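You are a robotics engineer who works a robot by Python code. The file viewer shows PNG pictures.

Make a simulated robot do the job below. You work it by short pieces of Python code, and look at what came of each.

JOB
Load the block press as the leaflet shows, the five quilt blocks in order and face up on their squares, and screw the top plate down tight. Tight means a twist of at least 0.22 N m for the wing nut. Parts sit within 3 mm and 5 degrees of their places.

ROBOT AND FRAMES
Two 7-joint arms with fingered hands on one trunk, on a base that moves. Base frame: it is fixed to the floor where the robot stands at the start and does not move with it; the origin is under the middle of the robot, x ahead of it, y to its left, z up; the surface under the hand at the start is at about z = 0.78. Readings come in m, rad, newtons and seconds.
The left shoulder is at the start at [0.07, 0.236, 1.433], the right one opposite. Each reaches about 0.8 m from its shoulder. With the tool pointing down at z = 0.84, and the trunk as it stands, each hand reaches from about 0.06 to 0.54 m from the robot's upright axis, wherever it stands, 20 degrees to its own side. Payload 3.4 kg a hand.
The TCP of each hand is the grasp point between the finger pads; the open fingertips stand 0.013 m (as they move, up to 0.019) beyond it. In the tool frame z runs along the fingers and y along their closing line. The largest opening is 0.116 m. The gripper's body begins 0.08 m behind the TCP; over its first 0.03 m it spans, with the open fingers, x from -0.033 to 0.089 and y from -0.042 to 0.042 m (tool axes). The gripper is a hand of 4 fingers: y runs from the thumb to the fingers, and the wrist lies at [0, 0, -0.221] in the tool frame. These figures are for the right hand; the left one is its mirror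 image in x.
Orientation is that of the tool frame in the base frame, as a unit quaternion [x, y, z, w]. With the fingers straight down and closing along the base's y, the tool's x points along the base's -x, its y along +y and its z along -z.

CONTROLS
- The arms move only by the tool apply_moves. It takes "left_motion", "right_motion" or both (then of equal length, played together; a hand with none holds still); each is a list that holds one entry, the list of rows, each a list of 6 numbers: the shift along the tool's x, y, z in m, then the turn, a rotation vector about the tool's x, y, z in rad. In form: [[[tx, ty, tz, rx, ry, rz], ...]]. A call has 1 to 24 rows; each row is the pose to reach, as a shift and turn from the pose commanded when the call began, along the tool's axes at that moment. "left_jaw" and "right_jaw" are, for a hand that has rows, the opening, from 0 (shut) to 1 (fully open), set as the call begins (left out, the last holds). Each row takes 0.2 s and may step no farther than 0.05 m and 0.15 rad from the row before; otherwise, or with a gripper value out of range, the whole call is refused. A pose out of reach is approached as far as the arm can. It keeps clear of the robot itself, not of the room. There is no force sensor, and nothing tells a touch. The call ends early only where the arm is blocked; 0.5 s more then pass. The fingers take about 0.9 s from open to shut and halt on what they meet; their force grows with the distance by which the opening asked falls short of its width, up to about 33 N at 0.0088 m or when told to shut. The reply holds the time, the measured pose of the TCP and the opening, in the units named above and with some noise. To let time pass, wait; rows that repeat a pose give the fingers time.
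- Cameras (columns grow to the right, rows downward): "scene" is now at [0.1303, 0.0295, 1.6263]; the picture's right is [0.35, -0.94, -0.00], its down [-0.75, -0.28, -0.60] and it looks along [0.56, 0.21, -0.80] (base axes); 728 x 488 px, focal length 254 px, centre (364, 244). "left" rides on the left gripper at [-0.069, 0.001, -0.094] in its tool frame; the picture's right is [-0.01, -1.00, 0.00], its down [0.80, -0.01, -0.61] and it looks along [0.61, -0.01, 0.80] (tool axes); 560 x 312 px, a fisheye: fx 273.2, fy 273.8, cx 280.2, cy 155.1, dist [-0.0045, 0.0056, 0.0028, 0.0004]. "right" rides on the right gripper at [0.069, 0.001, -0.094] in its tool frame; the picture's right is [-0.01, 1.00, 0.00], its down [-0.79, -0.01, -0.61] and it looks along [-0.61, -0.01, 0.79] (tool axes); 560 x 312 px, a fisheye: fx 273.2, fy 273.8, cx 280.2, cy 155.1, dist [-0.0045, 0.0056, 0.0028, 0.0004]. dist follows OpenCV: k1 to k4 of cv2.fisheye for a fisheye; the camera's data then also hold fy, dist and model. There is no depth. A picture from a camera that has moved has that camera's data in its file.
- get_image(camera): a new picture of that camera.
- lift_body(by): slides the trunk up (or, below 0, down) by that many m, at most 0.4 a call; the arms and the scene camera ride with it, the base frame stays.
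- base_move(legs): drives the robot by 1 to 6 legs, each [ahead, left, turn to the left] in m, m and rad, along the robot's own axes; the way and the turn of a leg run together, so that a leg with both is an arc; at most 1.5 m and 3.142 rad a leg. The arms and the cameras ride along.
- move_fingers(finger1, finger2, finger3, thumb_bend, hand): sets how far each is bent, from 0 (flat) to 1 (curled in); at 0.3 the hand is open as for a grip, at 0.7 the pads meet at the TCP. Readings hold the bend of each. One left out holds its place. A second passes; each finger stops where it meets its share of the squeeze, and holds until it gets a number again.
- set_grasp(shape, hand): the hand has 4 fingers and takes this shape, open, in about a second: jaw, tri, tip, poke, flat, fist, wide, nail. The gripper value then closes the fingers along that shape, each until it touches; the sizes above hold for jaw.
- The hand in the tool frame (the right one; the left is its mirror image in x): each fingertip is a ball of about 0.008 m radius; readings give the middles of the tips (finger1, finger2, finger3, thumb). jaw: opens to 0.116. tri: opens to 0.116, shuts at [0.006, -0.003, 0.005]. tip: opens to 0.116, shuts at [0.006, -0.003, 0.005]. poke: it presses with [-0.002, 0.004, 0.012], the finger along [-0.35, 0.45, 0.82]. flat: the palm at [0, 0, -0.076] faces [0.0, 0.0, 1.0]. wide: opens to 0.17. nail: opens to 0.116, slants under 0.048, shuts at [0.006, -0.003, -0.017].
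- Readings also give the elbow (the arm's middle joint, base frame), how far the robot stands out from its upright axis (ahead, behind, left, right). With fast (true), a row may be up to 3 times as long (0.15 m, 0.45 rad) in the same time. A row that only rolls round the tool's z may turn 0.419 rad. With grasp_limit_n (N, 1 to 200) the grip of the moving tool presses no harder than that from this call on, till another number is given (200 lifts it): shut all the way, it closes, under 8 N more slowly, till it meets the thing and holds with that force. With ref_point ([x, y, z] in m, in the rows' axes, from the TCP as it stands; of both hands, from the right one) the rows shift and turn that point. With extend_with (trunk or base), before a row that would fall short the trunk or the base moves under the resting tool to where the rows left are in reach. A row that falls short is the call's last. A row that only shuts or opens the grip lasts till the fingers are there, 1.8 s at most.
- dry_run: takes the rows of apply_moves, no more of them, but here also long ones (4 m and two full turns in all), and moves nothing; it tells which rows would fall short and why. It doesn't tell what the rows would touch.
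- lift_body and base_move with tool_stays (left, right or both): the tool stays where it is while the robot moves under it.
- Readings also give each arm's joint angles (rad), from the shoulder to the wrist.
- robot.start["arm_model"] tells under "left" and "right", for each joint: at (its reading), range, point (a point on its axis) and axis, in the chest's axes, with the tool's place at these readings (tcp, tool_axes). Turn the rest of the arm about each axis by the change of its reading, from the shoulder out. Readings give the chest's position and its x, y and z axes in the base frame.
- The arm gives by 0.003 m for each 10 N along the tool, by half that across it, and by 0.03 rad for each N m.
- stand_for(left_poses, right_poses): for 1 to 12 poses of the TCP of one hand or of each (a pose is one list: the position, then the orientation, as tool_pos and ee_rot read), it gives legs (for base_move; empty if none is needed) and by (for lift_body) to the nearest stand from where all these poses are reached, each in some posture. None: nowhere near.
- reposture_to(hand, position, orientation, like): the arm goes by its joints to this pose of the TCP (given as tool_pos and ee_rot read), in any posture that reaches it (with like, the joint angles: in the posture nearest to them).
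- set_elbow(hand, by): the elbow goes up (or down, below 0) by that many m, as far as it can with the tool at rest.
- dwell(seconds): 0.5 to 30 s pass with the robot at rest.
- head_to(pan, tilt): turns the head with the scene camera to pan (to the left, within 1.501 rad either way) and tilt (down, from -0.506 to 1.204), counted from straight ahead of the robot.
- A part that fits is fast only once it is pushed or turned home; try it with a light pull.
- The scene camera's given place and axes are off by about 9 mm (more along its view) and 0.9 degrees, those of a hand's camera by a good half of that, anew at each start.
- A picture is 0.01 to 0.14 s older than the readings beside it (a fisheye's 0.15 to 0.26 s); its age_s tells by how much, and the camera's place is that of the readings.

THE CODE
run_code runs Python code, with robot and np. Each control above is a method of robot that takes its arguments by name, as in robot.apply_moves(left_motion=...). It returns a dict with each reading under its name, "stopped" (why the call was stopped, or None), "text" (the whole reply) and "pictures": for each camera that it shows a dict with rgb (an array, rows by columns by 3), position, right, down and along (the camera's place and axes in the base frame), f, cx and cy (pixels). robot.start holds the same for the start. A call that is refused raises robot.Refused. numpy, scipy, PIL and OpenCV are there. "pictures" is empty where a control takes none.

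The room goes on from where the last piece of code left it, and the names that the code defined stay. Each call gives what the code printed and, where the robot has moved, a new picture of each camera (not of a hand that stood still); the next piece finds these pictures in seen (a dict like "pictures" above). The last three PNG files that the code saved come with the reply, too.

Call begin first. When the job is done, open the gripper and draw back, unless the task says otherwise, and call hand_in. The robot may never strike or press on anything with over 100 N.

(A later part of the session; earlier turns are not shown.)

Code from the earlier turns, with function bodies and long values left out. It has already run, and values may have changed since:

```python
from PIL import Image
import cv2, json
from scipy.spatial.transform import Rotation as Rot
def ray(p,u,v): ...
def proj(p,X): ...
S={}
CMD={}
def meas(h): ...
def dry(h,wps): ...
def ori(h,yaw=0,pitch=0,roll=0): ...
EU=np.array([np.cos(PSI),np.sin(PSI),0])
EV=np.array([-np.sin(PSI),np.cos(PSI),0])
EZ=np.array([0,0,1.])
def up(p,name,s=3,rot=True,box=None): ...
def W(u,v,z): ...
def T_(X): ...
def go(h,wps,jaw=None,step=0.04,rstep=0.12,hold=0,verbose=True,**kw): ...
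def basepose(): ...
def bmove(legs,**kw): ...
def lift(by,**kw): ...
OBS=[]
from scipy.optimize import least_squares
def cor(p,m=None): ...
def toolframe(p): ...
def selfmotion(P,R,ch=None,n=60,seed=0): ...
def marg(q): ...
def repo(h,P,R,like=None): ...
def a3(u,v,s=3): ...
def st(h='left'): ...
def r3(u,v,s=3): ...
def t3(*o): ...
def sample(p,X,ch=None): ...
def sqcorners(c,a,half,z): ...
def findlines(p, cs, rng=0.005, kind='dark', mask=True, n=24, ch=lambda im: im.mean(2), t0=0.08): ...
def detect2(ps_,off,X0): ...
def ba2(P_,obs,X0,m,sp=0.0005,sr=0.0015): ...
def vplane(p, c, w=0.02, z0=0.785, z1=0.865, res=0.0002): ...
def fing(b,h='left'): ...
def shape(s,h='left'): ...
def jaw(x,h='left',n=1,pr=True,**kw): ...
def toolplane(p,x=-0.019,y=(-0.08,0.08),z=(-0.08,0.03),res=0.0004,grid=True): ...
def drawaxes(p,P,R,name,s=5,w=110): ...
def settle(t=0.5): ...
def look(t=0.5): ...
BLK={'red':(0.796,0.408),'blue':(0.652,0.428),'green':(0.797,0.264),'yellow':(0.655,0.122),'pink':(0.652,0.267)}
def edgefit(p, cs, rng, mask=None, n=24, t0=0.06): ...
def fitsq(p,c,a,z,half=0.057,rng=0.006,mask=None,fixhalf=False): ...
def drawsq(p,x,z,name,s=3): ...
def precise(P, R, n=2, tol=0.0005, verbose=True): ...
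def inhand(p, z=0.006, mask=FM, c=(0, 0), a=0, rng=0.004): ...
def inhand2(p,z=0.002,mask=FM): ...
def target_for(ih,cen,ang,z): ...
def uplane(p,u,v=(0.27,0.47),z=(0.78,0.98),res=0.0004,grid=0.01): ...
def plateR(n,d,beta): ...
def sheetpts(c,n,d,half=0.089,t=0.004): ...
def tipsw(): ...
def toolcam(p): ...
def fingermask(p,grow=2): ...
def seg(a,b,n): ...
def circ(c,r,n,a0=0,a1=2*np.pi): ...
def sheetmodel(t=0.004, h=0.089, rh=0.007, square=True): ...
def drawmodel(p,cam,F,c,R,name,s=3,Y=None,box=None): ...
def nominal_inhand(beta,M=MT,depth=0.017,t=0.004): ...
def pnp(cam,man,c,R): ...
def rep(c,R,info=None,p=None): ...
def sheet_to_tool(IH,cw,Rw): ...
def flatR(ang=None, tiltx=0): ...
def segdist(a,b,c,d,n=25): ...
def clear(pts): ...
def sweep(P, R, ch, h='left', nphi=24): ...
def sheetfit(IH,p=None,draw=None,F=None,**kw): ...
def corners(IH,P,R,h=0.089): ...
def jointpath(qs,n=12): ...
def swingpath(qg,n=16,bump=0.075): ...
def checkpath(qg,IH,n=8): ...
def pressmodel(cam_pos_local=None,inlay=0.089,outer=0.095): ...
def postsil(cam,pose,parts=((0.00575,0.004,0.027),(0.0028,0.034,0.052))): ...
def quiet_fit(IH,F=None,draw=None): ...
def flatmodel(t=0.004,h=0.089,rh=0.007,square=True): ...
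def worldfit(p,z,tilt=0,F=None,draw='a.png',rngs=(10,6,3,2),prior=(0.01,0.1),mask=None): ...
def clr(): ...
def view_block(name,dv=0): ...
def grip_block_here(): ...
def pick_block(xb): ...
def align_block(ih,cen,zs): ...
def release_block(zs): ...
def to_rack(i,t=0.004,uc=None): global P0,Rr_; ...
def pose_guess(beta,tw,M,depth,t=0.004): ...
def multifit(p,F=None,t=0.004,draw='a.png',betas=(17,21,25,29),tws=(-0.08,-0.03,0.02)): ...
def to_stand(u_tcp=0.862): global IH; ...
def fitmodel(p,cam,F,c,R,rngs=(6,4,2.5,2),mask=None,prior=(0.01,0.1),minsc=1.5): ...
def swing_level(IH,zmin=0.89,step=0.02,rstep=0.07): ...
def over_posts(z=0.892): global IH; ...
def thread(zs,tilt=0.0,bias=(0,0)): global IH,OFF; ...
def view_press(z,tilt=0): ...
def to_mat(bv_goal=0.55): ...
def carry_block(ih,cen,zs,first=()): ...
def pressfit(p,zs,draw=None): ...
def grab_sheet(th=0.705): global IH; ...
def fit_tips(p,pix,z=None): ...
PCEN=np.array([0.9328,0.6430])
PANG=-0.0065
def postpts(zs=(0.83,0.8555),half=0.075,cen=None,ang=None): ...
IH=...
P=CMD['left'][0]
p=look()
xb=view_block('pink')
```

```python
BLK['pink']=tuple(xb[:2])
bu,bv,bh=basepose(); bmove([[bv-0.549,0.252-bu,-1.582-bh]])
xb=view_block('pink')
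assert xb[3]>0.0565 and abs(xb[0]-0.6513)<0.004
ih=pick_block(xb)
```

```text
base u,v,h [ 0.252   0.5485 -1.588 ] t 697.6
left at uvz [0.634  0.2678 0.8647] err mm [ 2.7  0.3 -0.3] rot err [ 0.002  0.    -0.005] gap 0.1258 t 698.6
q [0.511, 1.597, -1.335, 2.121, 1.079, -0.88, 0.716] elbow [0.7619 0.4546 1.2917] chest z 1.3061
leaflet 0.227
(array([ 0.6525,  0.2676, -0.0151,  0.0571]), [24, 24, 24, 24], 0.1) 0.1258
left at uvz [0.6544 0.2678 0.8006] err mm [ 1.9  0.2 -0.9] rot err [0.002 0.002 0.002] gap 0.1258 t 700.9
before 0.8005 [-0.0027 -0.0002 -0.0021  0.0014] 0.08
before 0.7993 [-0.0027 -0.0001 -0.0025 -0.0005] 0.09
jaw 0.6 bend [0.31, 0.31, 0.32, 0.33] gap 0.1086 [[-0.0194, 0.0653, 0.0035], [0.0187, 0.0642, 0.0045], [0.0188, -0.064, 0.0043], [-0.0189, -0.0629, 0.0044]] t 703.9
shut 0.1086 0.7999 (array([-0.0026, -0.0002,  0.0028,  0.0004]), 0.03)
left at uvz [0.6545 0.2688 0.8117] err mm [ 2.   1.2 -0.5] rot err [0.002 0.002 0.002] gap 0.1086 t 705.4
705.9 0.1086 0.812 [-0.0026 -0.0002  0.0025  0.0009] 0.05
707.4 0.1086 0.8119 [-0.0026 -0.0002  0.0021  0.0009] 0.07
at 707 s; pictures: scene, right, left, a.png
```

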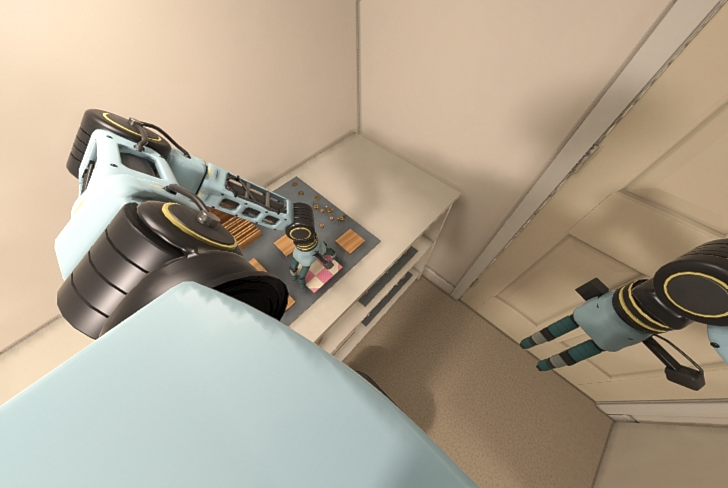

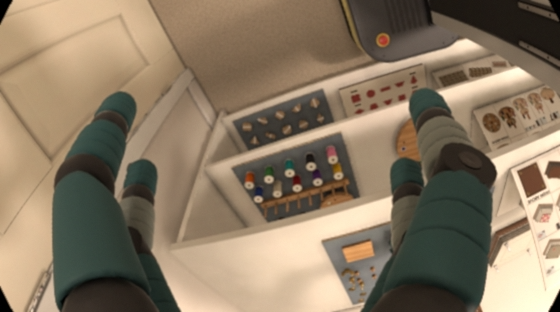

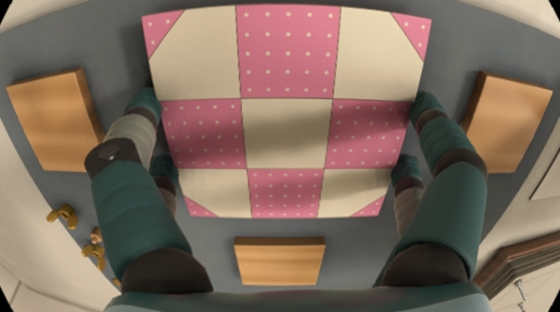

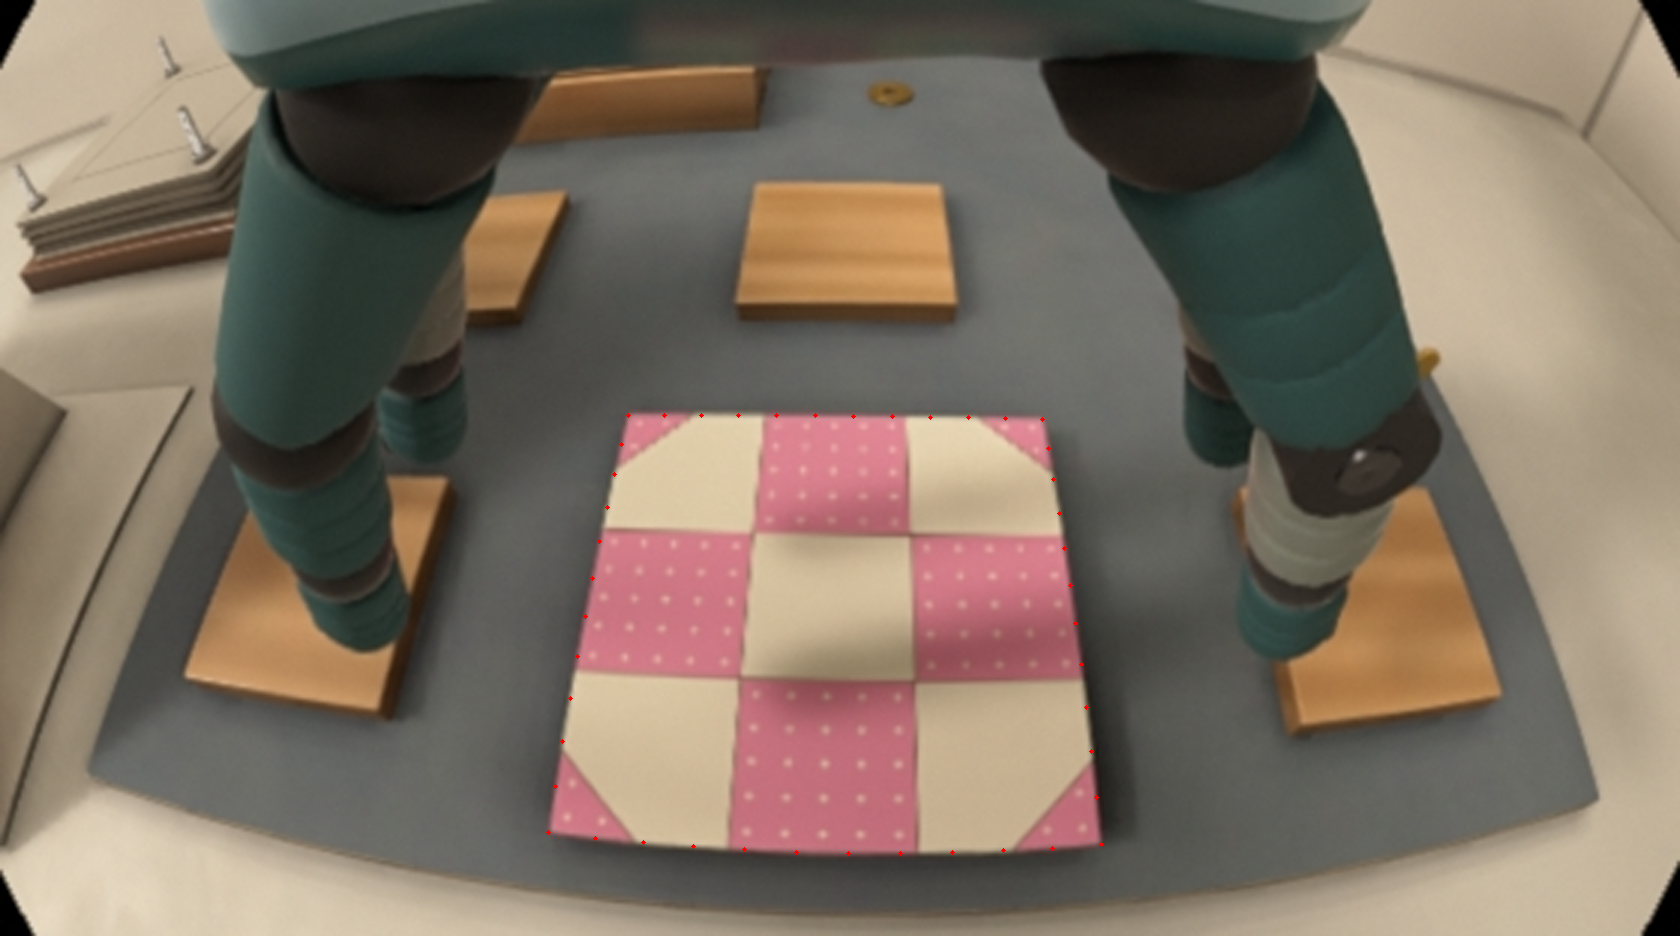

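```python
ZS=0.828
CEN=PCEN+np.array([-0.0004,0.0])
ih=carry_block(ih,CEN,ZS,first=[(W(0.75,0.32,0.87),None)])
align_block(ih,CEN,ZS)
```

```text
left at uvz [0.9367 0.6427 0.8845] err mm [ 1.7 -0.5 -0.5] rot err [0.002 0.006 0.004] gap 0.1086 t 713.9
q [1.421, 2.286, -2.45, 1.126, 2.26, -0.785, -1.497] elbow [0.7101 0.6412 1.3097] chest z 1.3063
[-0.0021  0.0002  0.0034  0.0027] 0.17 0.1086
left at uvz [0.9368 0.6436 0.8416] err mm [ 2.3  0.8 -1.9] rot err [-0.004 -0.    -0.003] gap 0.1086 t 716.0
q [1.682, 2.304, -2.55, 0.983, 2.115, -0.808, -1.506] elbow [0.7044 0.6376 1.2616] chest z 1.3064
leaflet 0.171
block off mm [1.5 2.5 0.3] yaw -0.0004 [-0.0027  0.0022  0.0061 -0.0021] 0.12
block off mm [1.3 0.9 1.9] yaw -0.0012 [-0.0027  0.0021  0.0034 -0.0023] 0.12
block off mm [ 1.1 -4.5 -0.7] yaw -0.0015 [-0.0027 -0.0025  0.004  -0.0021] 0.14
at 720 s; pictures: scene, left, a.png
```

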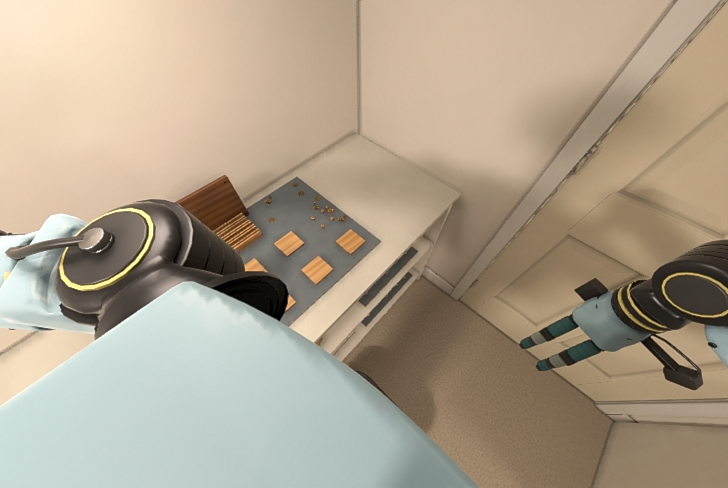

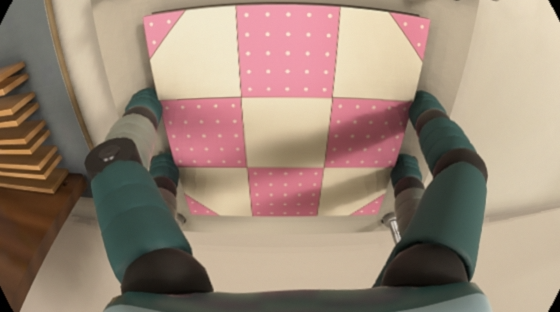

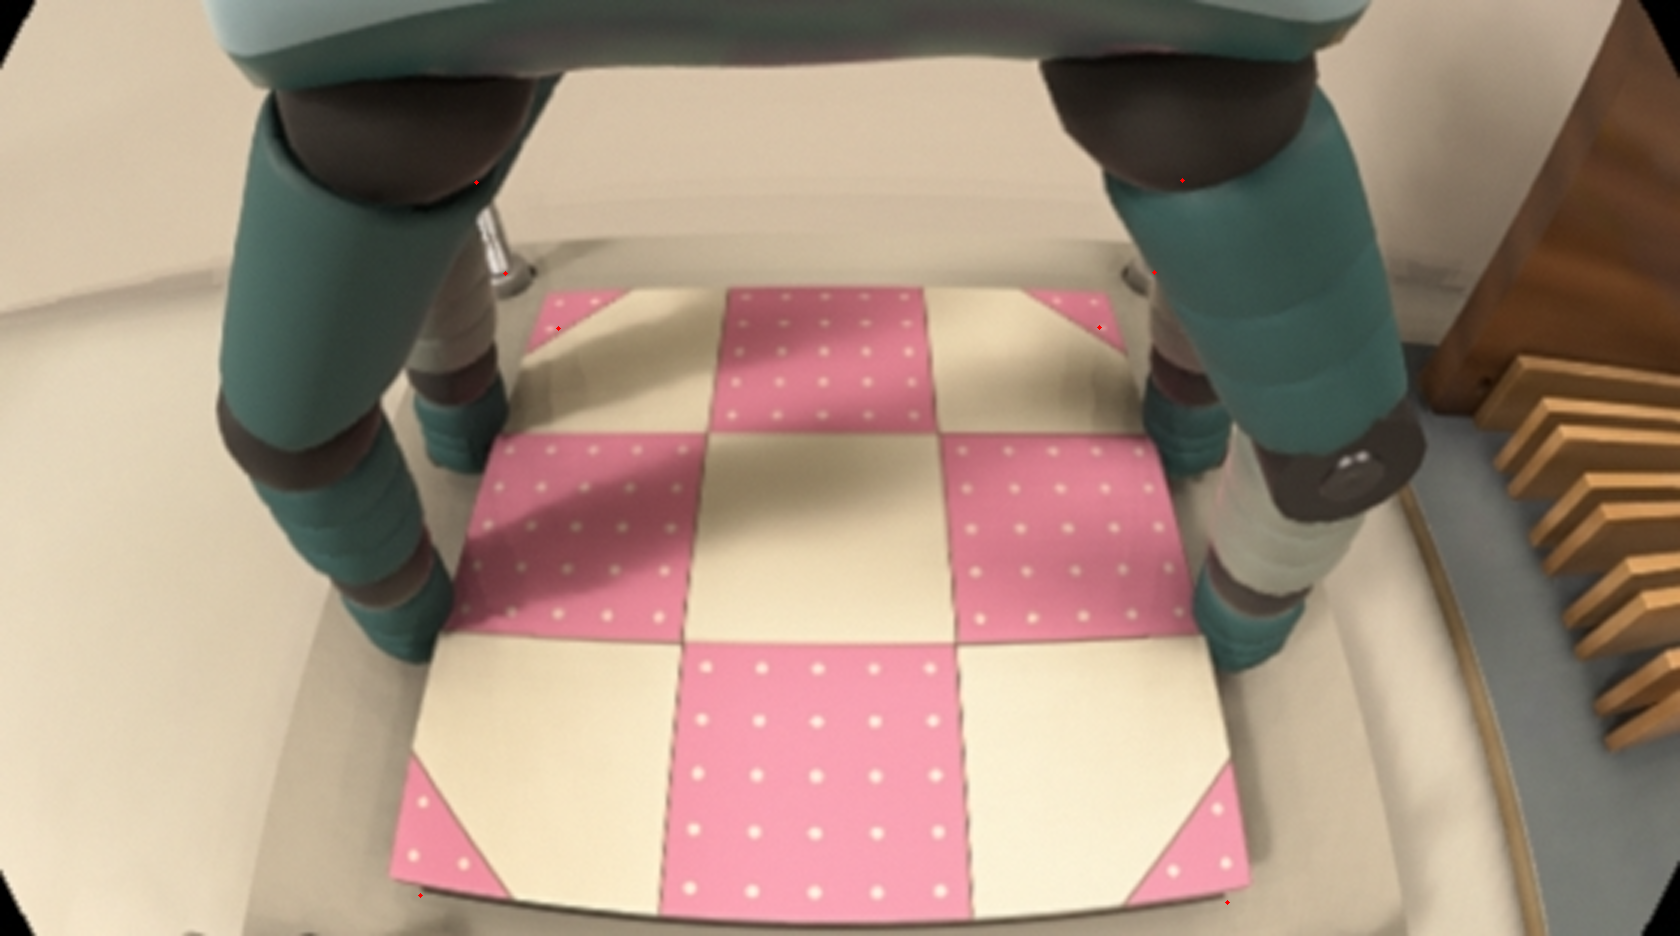

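```python
p=look(); Pt,Rt=toolframe(p); a=np.arctan2(*T_(Rt[:,0])[1::-1])
cw=T_(Pt)[:2]+Rot.from_euler('z',a).apply([-0.0021,0.0002,0])[:2]
print('off',(cw-PCEN)*1e3,a+0.0034-PANG,Pt[2]-(ZS+0.0135))
if np.abs(cw-PCEN).max()<0.0016: x=release_block(ZS)
```

```text
off [0.0042 0.8066] -0.0015520039461824073 -0.001006066212890122
jaw 0.72 bend [0.27, 0.27, 0.27, 0.3] gap 0.1225 [[-0.0192, 0.0687, 0.0032], [0.0183, 0.0693, 0.0022], [0.0187, -0.0691, 0.003], [-0.0192, -0.0692, 0.0033]] t 722.7
left at uvz [0.8977 0.6446 0.9062] err mm [ 2.7  1.6 -1.8] rot err [-0.004 -0.    -0.003] gap 0.133 t 725.0
(array([ 0.9315,  0.6433, -0.0075,  0.0565]), [24, 24, 24, 24], 0.14) off mm [-1.3395  0.2841] yaw -0.0010398746125505915
press seen off mm [-0.8  0.2  0.5] 0.3
at 726 s; pictures: scene, left, a.png
```

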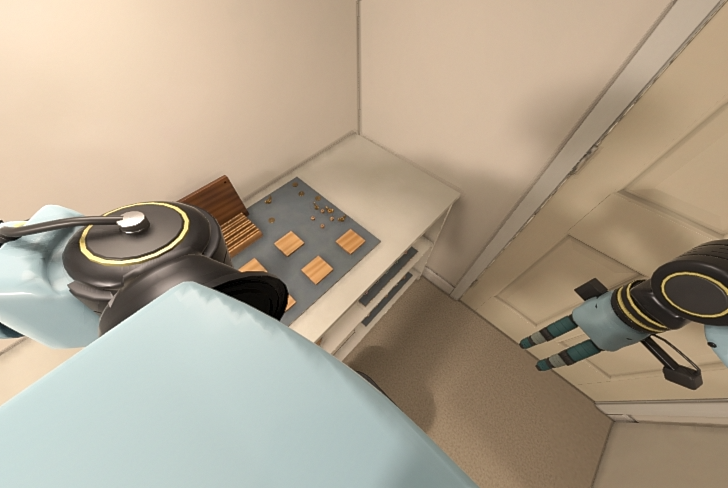

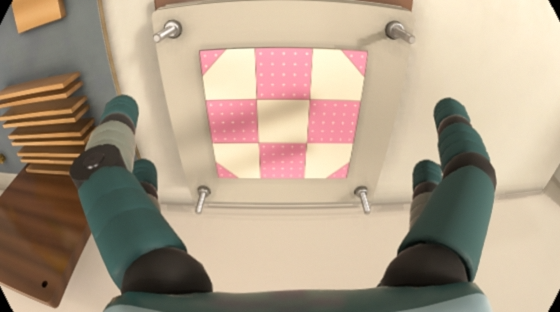

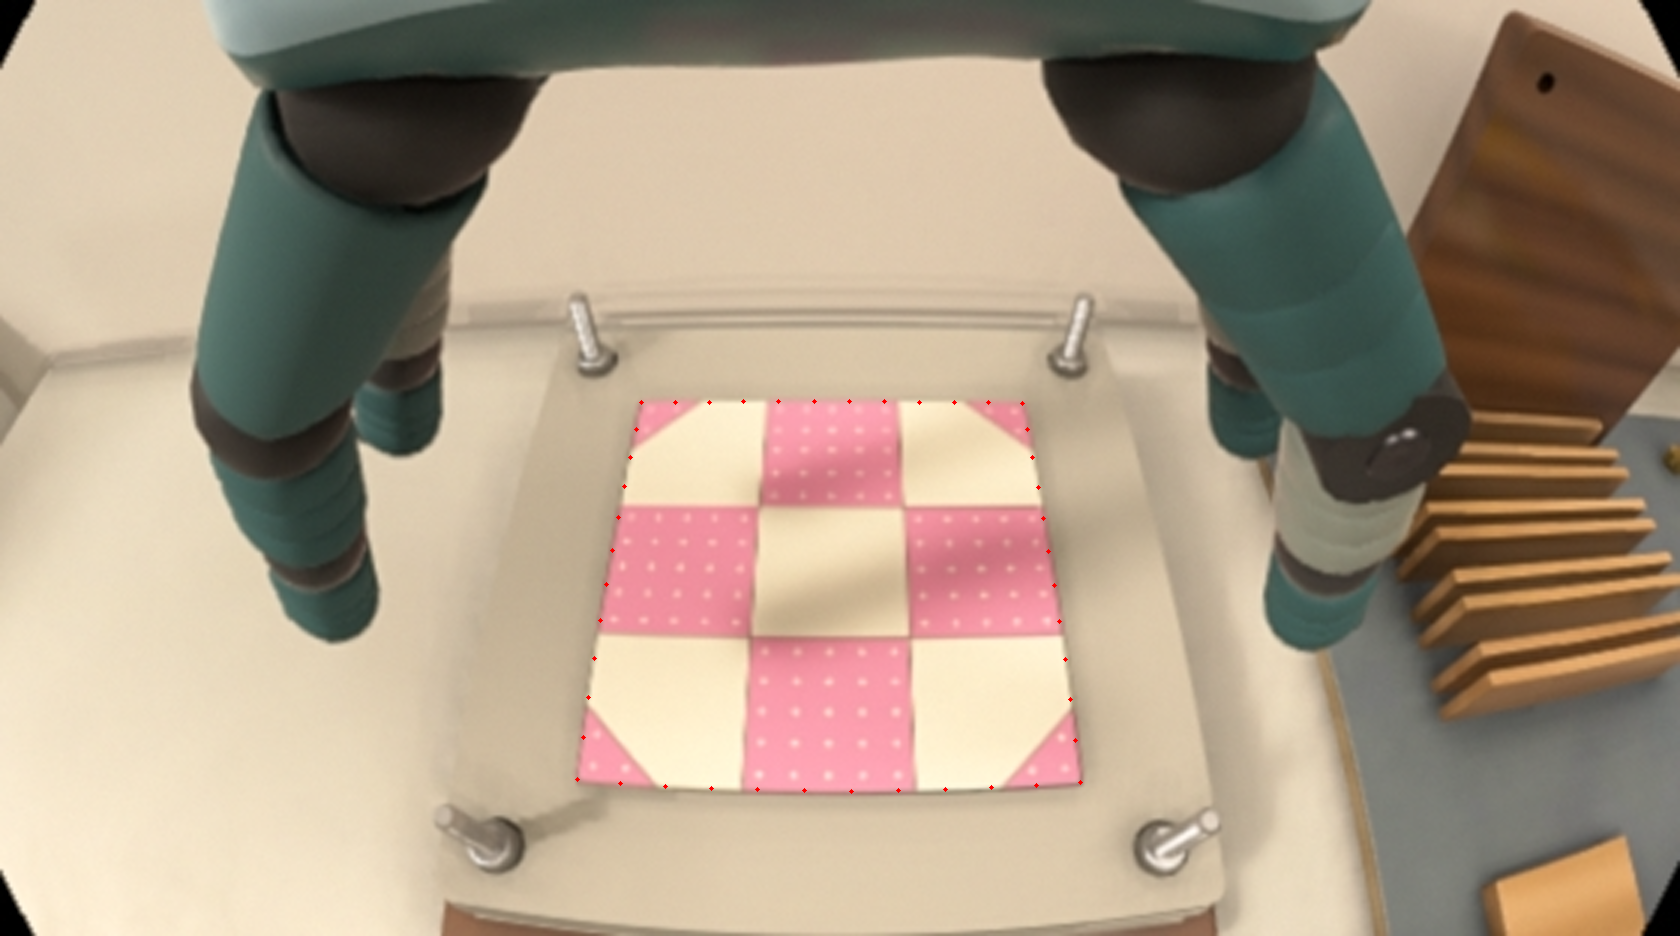

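```python
OB_press5=OBS[-1]
go('left',[(W(0.90,0.63,0.95),None),(W(0.90,0.60,1.03),None)],hold=0); shape('jaw')
lift(1.41-S['chest position'][2],tool_stays='left')
bu,bv,bh=basepose(); bmove([[bv-0.66,0.252-bu,-1.582-bh]],tool_stays='left')
go('left',[(None,None)],grasp_limit_n=200,jaw=1.0,verbose=False)
go('left',[(W(0.89,0.48,1.02),ori('left',0,0.2)),(W(0.90,0.37,0.97),ori('left',0,0.4))],hold=1); st(); print(clr())
p=look(); OB_pl1=p; up(p,'a.png',3,True)
```

```text
left at uvz [0.9026 0.6021 1.0286] err mm [ 2.6  2.1 -1.4] rot err [-0.004  0.002 -0.005] gap 0.133 t 727.2
jaw bend [0.29, 0.3, 0.3, 0.31] gap 0.1152 [[-0.0186, 0.0673, 0.0035], [0.0183, 0.0656, 0.0047], [0.0192, -0.0658, 0.004], [-0.0188, -0.0673, 0.004]]
chest [0.2555 0.5473 1.4099]
base u,v,h [ 0.2553  0.6592 -1.576 ] t 733.2
left at uvz [0.8989 0.3714 0.9702] err mm [-1.1  1.4  0.2] rot err [-0.004 -0.001  0.007] gap 0.1147 t 736.3
q [0.435, 1.62, -1.286, 1.552, 1.066, -0.775, 0.356] elbow [0.7658 0.571  1.3986] chest z 1.4097
0.233
at 737 s; pictures: scene, right, left, a.png
```

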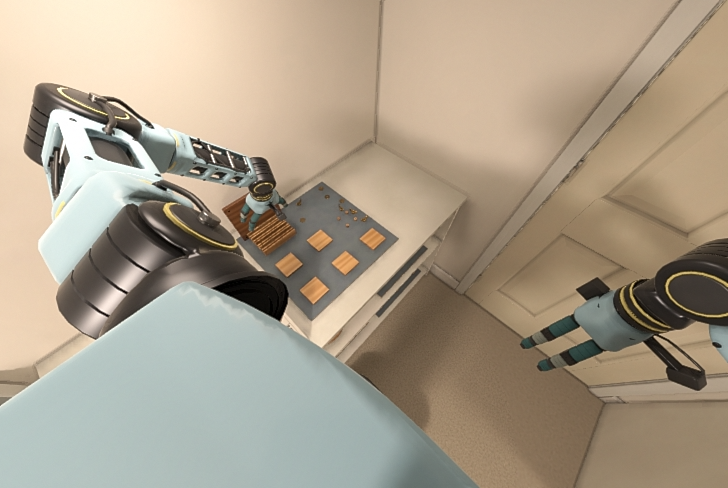

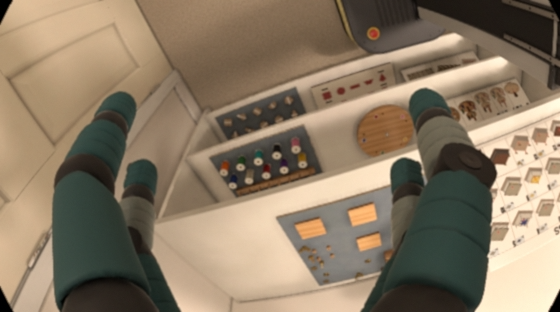

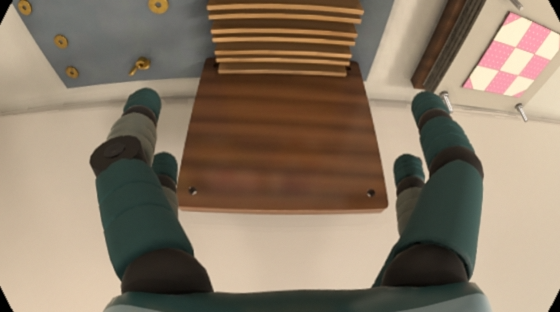

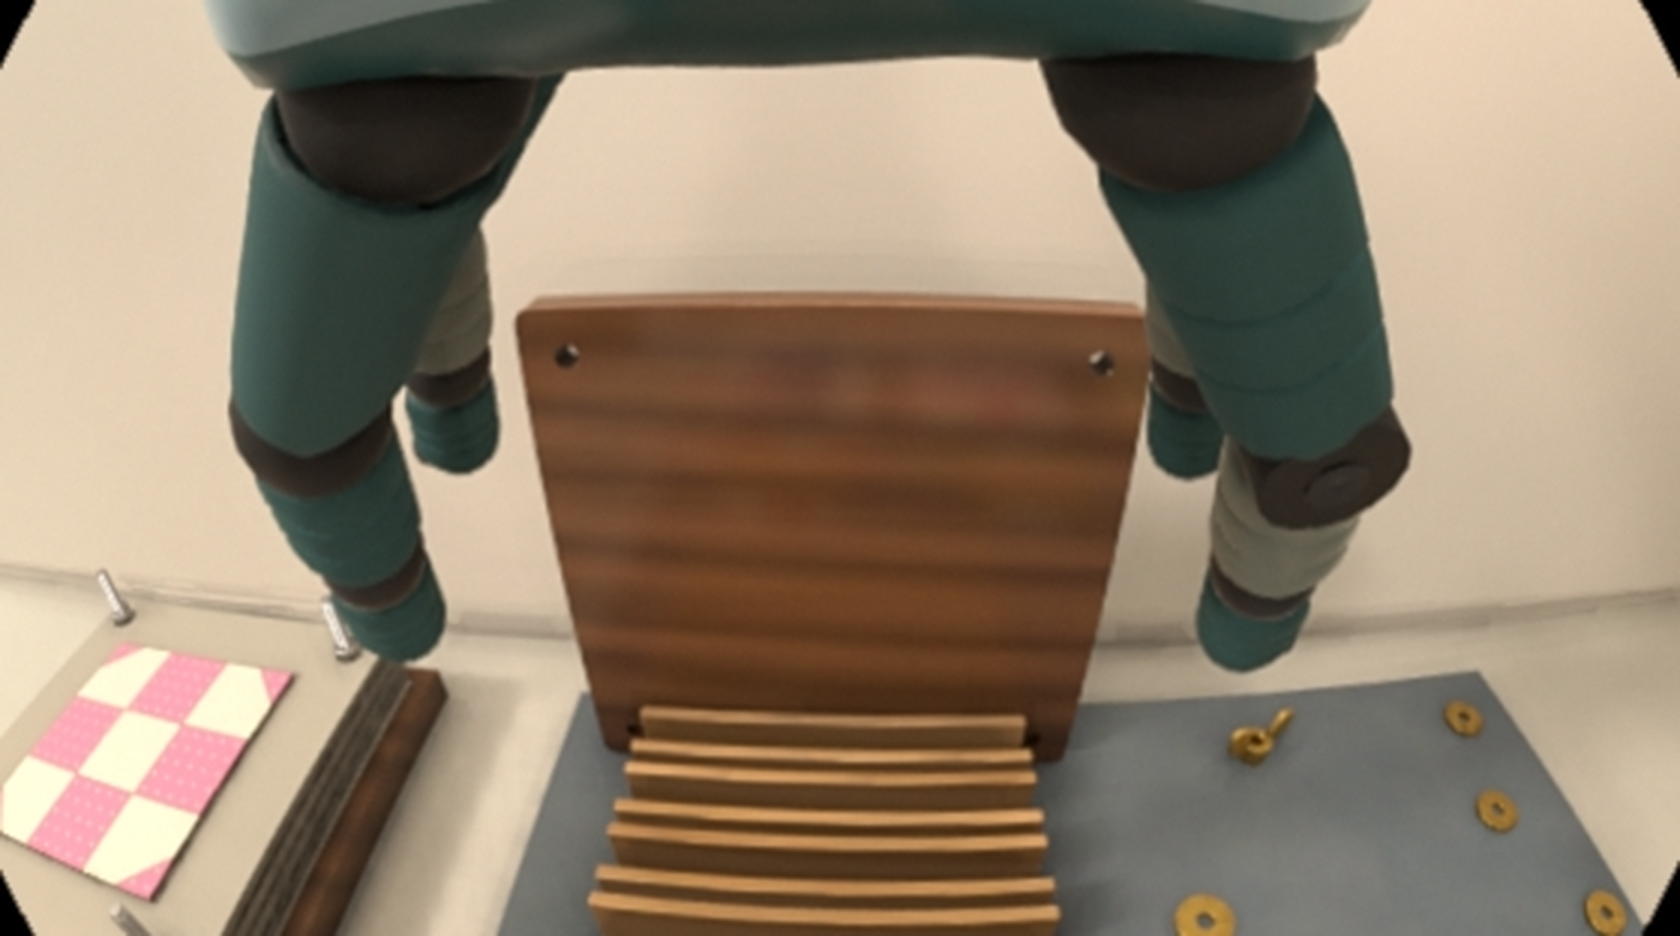

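```python
def platemodel(t=0.011,h=0.089,rh=0.0035,edges='tbRLf',holes=((1,1),(1,-1),(-1,1),(-1,-1))):
    F=[]; k=h-0.008
    if 't' in edges: F.append(('edge',)+seg((-k,h,0),(k,h,0),50))
    if 'b' in edges: F.append(('edge',)+seg((-k,h,-t),(k,h,-t),50))
    if 'R' in edges: F.append(('edge',)+seg((h,k,0),(h,-k,0),50))
    if 'L' in edges: F.append(('edge',)+seg((-h,k,0),(-h,-k,0),50))
    if 'f' in edges: F.append(('edge',)+seg((-k,-h,0),(k,-h,0),40))
    for i,j in holes: F.append(('edge',)+circ((0.075*i,0.075*j,0),rh,16))
    return F
p=OB_pl1
Rpl=Rot.from_matrix(np.stack([-EV,EZ,-EU],1)); print(np.linalg.det(Rpl.as_matrix()))
# hand-picked points first
cam=cor(p)
pts={'hole+v':((567,356),(-0.075,0.075,0)),'hole-v':((1101,363),(0.075,0.075,0)),'lo+v':((636,731),(-0.075,-0.075,0)),'lo-v':((1033,741),(0.075,-0.075,0))}
X=np.array([v[1] for v in pts.values()]); Y=np.array([r3(*v[0]) for v in pts.values()])
c0=W(1.002,0.369,0.879)
s=least_squares(lambda x:(proj(cam,c0+x[:3]+(Rot.from_rotvec(x[3:])*Rpl).apply(X))-Y).ravel(),np.zeros(6),x_scale=1e-3)
c=c0+s.x[:3]; R=Rot.from_rotvec(s.x[3:])*Rpl; print(T_(c),T_(s.x[3:]),np.round(s.fun,2))
for h in (0.088,0.089,0.090):
  for t in (0.009,0.012):
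    F=platemodel(t,h,0.0035,'tbRL',((1,1),(-1,1)))
    c2,R2,info=fitmodel(p,cam,F,c,R,rngs=(2.5,2),mask=fingermask(p),prior=(0.002,0.02))
    print(h,t,T_(c2),T_((R2*Rpl.inv()).as_rotvec()),info['med'],info['per'])
drawmodel(p,cam,F,c2,R2,'a.png',s=6,Y=info['Y'],box=(160,40,400,225))
up(p,'b.png',12,True,box=(350,175,395,220))
```

```text
1.0
[1.0014 0.3706 0.8785] [-0.0035  0.0096 -0.0209] [-0.02 -0.11 -0.08  0.14 -0.05  0.05  0.15 -0.09]
0.088 0.009 [0.9977 0.3704 0.8815] [-0.0014 -0.0078 -0.015 ] 0.21 {0: (50, -0.24), 1: (50, 0.84), 2: (37, 0.03), 3: (45, 0.02), 4: (8, 0.81), 5: (11, 0.68)}
0.088 0.012 [0.9976 0.3706 0.8811] [-0.0028 -0.0012 -0.0198] 0.09 {0: (50, 0.01), 1: (50, 0.02), 2: (36, 0.02), 3: (45, 0.01), 4: (9, 0.93), 5: (11, 0.71)}
0.089 0.009 [1.     0.3704 0.8797] [-0.0009 -0.0063 -0.0144] 0.24 {0: (50, -0.26), 1: (50, 0.85), 2: (34, 0.04), 3: (45, -0.01), 4: (9, 1.01), 5: (15, 0.89)}
0.089 0.012 [1.     0.3706 0.8794] [-0.0024 -0.0005 -0.0188] 0.09 {0: (50, -0.07), 1: (50, 0.04), 2: (36, 0.02), 3: (45, -0.01), 4: (9, 0.96), 5: (15, 0.91)}
0.09 0.009 [1.0023 0.3705 0.8785] [-0.0018 -0.0051 -0.0138] 0.22 {0: (50, -0.99), 1: (50, 0.23), 2: (34, 0.0), 3: (46, 0.02), 4: (14, 0.38), 5: (14, 0.62)}
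0.09 0.012 [1.0022 0.3706 0.8777] [-0.002  -0.0025 -0.0182] 0.09 {0: (50, -0.07), 1: (50, 0.06), 2: (34, 0.0), 3: (46, -0.0), 4: (11, 1.03), 5: (16, 1.26)}
at 737 s; pictures: a.png, b.png
```

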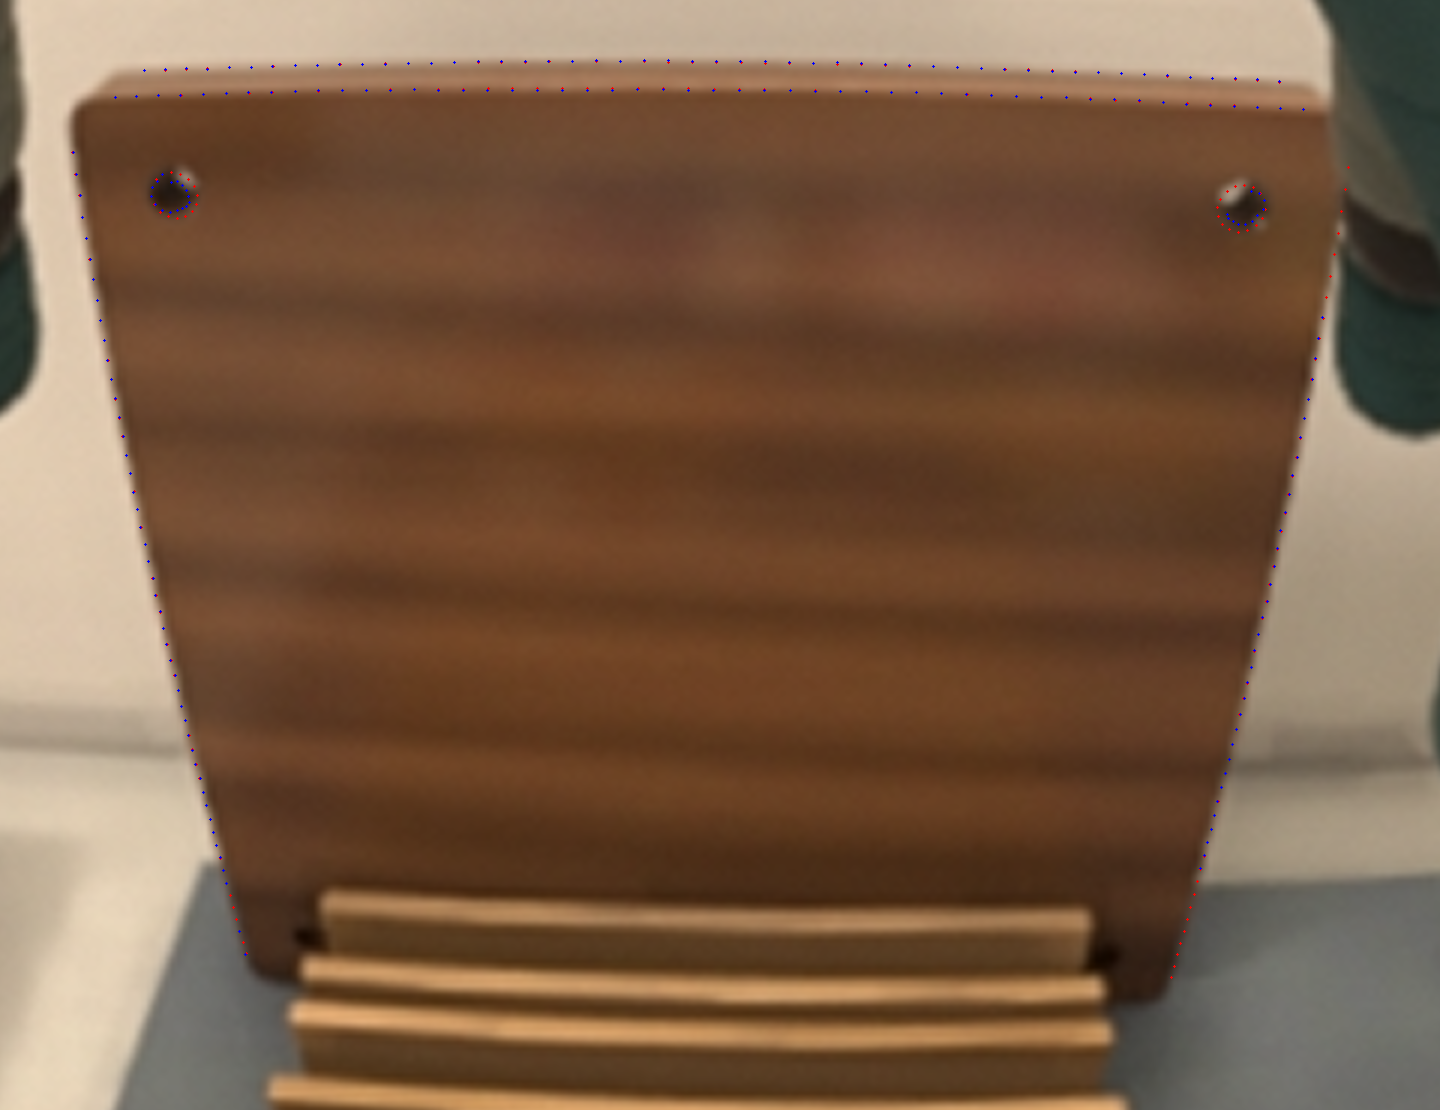

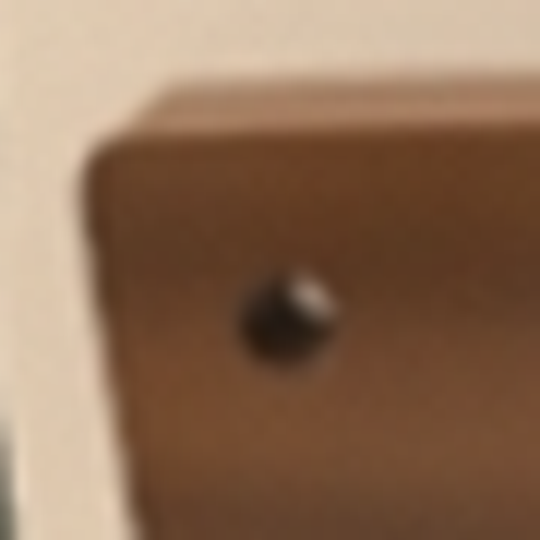

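```python
PLC=W(1.0012,0.3706,0.8785); PLN=-Rot.from_euler('z',-0.019).apply(EU)
go('left',[(W(0.90,0.37,1.0),ori('left',-0.6,0.3))],verbose=False)
ims=[]
fing([0.7,0.7,0.53,0.53])
for b in (0.81,0.84,0.87,0.90):
    fing([b,b,None,None]); p=look(0.5); ims.append(p['rgb'][::-1,::-1]); print(S['left_fingertips'])
Image.fromarray(cv2.resize(np.vstack([np.hstack(ims[:2]),np.hstack(ims[2:])]),None,fx=1.5,fy=1.5,interpolation=cv2.INTER_CUBIC)).save('a.png')
```

```text
bend [0.69, 0.69, 0.52, 0.53] gap 0.0277 [[-0.0187, 0.0086, 0.0052], [0.0185, 0.0088, 0.0053], [0.0192, -0.0344, 0.0047], [-0.0195, -0.0335, 0.005]]
bend [0.81, 0.81, 0.53, 0.53] gap 0.0131 [[-0.0195, -0.0084, -0.0096], [0.0192, -0.0093, -0.0092], [0.0187, -0.0336, 0.0048], [-0.0195, -0.0335, 0.005]]
[[-0.0192, -0.0087, -0.009], [0.0192, -0.0093, -0.0092], [0.0187, -0.0336, 0.0048], [-0.0195, -0.0335, 0.005]]
bend [0.84, 0.84, 0.53, 0.53] gap 0.0133 [[-0.0191, -0.0119, -0.0138], [0.0189, -0.012, -0.0143], [0.0187, -0.0336, 0.0048], [-0.0195, -0.0335, 0.005]]
[[-0.0191, -0.0119, -0.0138], [0.0189, -0.012, -0.0143], [0.0187, -0.0336, 0.0048], [-0.0195, -0.0335, 0.005]]
bend [0.87, 0.87, 0.53, 0.53] gap 0.015 [[-0.0189, -0.0149, -0.0188], [0.019, -0.0154, -0.0188], [0.0187, -0.0336, 0.0048], [-0.0195, -0.0335, 0.005]]
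[[-0.0189, -0.0149, -0.0188], [0.019, -0.0154, -0.0188], [0.0187, -0.0336, 0.0048], [-0.0195, -0.0335, 0.005]]
bend [0.9, 0.9, 0.53, 0.53] gap 0.0176 [[-0.019, -0.0181, -0.0243], [0.0191, -0.017, -0.0235], [0.0187, -0.0336, 0.0048], [-0.0195, -0.0335, 0.005]]
[[-0.019, -0.0181, -0.0243], [0.0191, -0.017, -0.0235], [0.0187, -0.0336, 0.0048], [-0.0195, -0.0335, 0.005]]
at 746 s; pictures: scene, left, a.png
```

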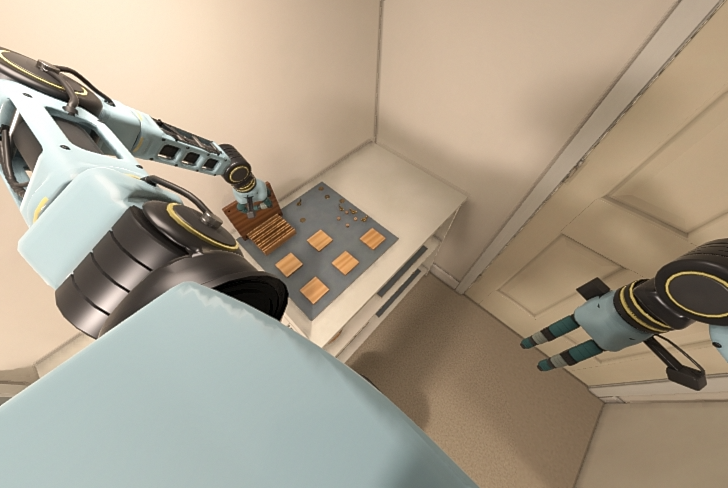

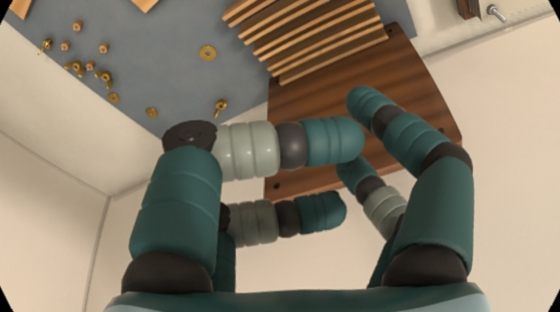

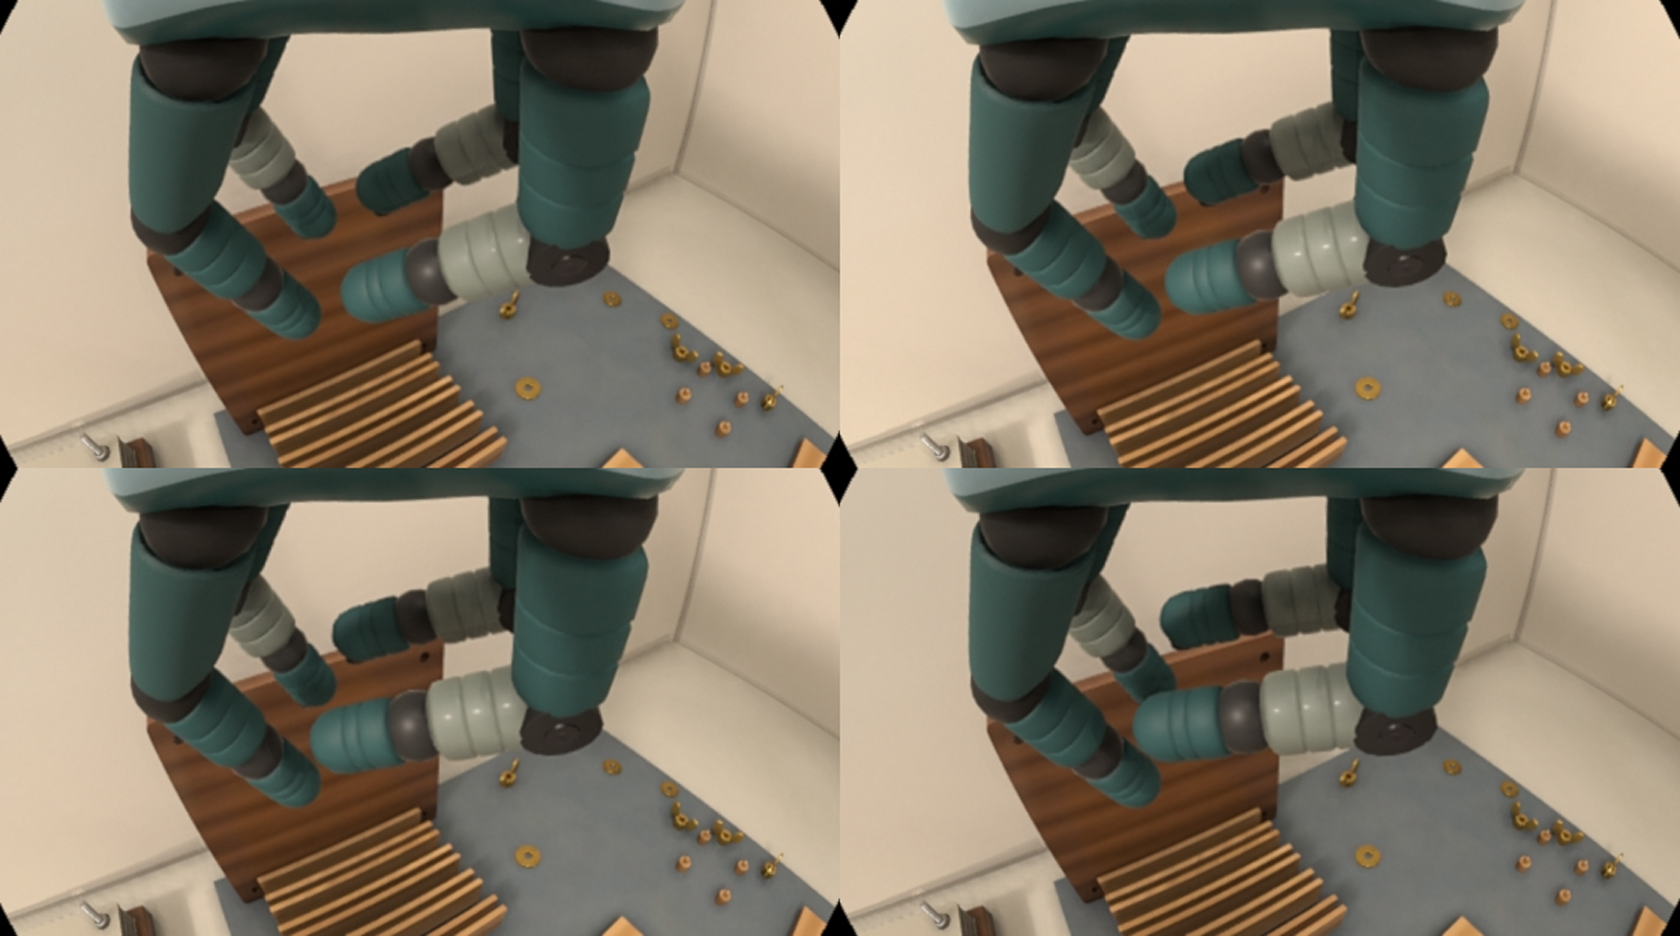

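```python
p=OBS[-4]; cam=toolcam(p)
def onx(cam,u,v,x):
    d=ray(cam,u,v); o=np.array(cam['position']); return o+d*(x-o[0])/d[0]
try:
    for nm,q,x in (('th PIP',(326,456),-0.019),('th DIP',(514,576),-0.019),('th tip',(596,630),-0.019),('f1 PIP',(1135,515),-0.019),('f1 DIP',(862,545),-0.019),('f1 tip',(745,580),-0.019),('f3 DIP',(572,368),0.019),('f3 tip',(628,432),0.019)):
        print(nm,onx(cam,*r3(*q),x))
except Exception as e: print(e)
up(p,'a.png',3,True)
```

```text
th PIP [-0.019  -0.0564 -0.0368]
th DIP [-0.019  -0.0401 -0.0111]
th tip [-0.019  -0.0324  0.004 ]
f1 PIP [-0.019   0.0374 -0.0261]
f1 DIP [-0.019   0.0059 -0.0202]
f1 tip [-0.019  -0.0086 -0.0118]
f3 DIP [ 0.019  -0.0397 -0.0115]
f3 tip [ 0.019  -0.0335  0.0044]
at 746 s; pictures: a.png
```

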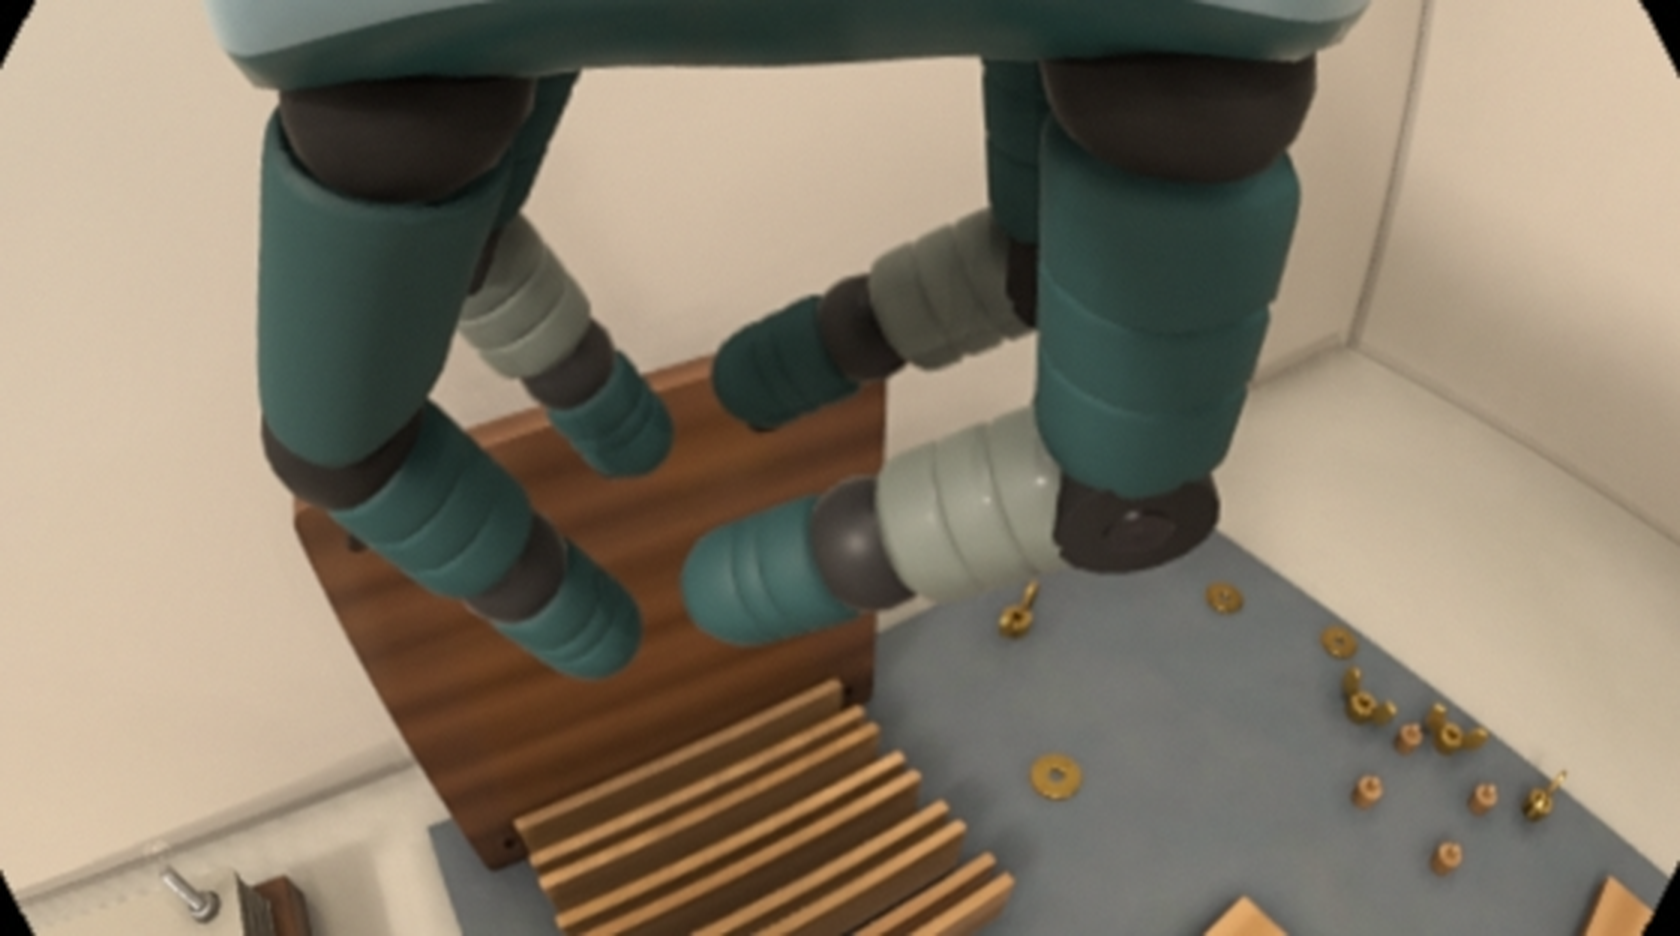

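```python
PM=platemodel(0.012,0.0895,0.0035,'tbRf',((1,1),(-1,1)))
fing([0.84,0.84,0.44,0.44])
BP=np.radians(21); Rr_=plateR(PLN,-EZ,BP)
MP=np.array([0,-0.0251,-0.009]); M0=PLC-0.006*PLN; M0[2]=0.968-0.0095
P0=M0-Rr_.apply(MP); print(T_(P0))
print(dry('left',[(P0+W(-0.003,0,0.05),Rr_),(P0,Rr_)])['text'])
go('left',[(P0+W(-0.03,0,0.08),Rr_),(P0+W(-0.003,0,0.06),Rr_,0.015),(P0+W(-0.003,0,0.038),Rr_,0.01)],hold=1); st()
p=look(); print(tipsw())
Rw=Rot.from_euler('z',-0.019)*Rpl
F=platemodel(0.012,0.0895,0.0035,'tbR',((1,1),))
c2,R2,info=fitmodel(p,cor(p),F,PLC,Rw,rngs=(6,4,2.5,2),mask=fingermask(p),prior=(0.002,0.01)); print(T_(c2),T_((R2*Rpl.inv()).as_rotvec()),info['per'],T_(c2+R2.apply([0,0.0895,-0.006])))
drawmodel(p,cor(p),F,c2,R2,'a.png',Y=info['Y'])
```

```text
bend [0.84, 0.84, 0.44, 0.44] gap 0.0235 [[-0.0198, -0.0126, -0.0132], [0.0185, -0.0132, -0.0148], [0.0184, -0.0454, 0.0052], [-0.0184, -0.0467, 0.005]]
[0.987  0.3709 0.9411]
every row is in reach
left fingertips at the last pose, as now bent (base frame): [[1.024, 0.301, 0.959], [1.02, 0.263, 0.96], [1.058, 0.259, 0.953], [1.062, 0.297, 0.953]]
every row is in reach
left fingertips at the last pose, as now bent (base frame): [[1.024, 0.301, 0.959], [1.02, 0.263, 0.96], [1.058, 0.259, 0.953], [1.062, 0.297, 0.953]]
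left at uvz [0.9848 0.3705 0.9799] err mm [ 0.8 -0.4  0.8] rot err [-0.002 -0.002  0.003] gap 0.0235 t 750.2
q [0.374, 1.543, -1.175, 1.157, 1.438, -0.703, -1.749] elbow [0.7626 0.5601 1.3827] chest z 1.4112
[[0.992  0.3902 0.9965]
 [0.9904 0.3518 0.997 ]
 [1.0287 0.3514 0.9913]
 [1.0304 0.3882 0.9918]]
[1.0017 0.3698 0.8785] [ 0.0018  0.0021 -0.0166] {0: (16, 0.02), 1: (24, -0.02), 2: (11, 0.01)} [1.0079 0.3695 0.968 ]
at 751 s; pictures: scene, left, a.png
```

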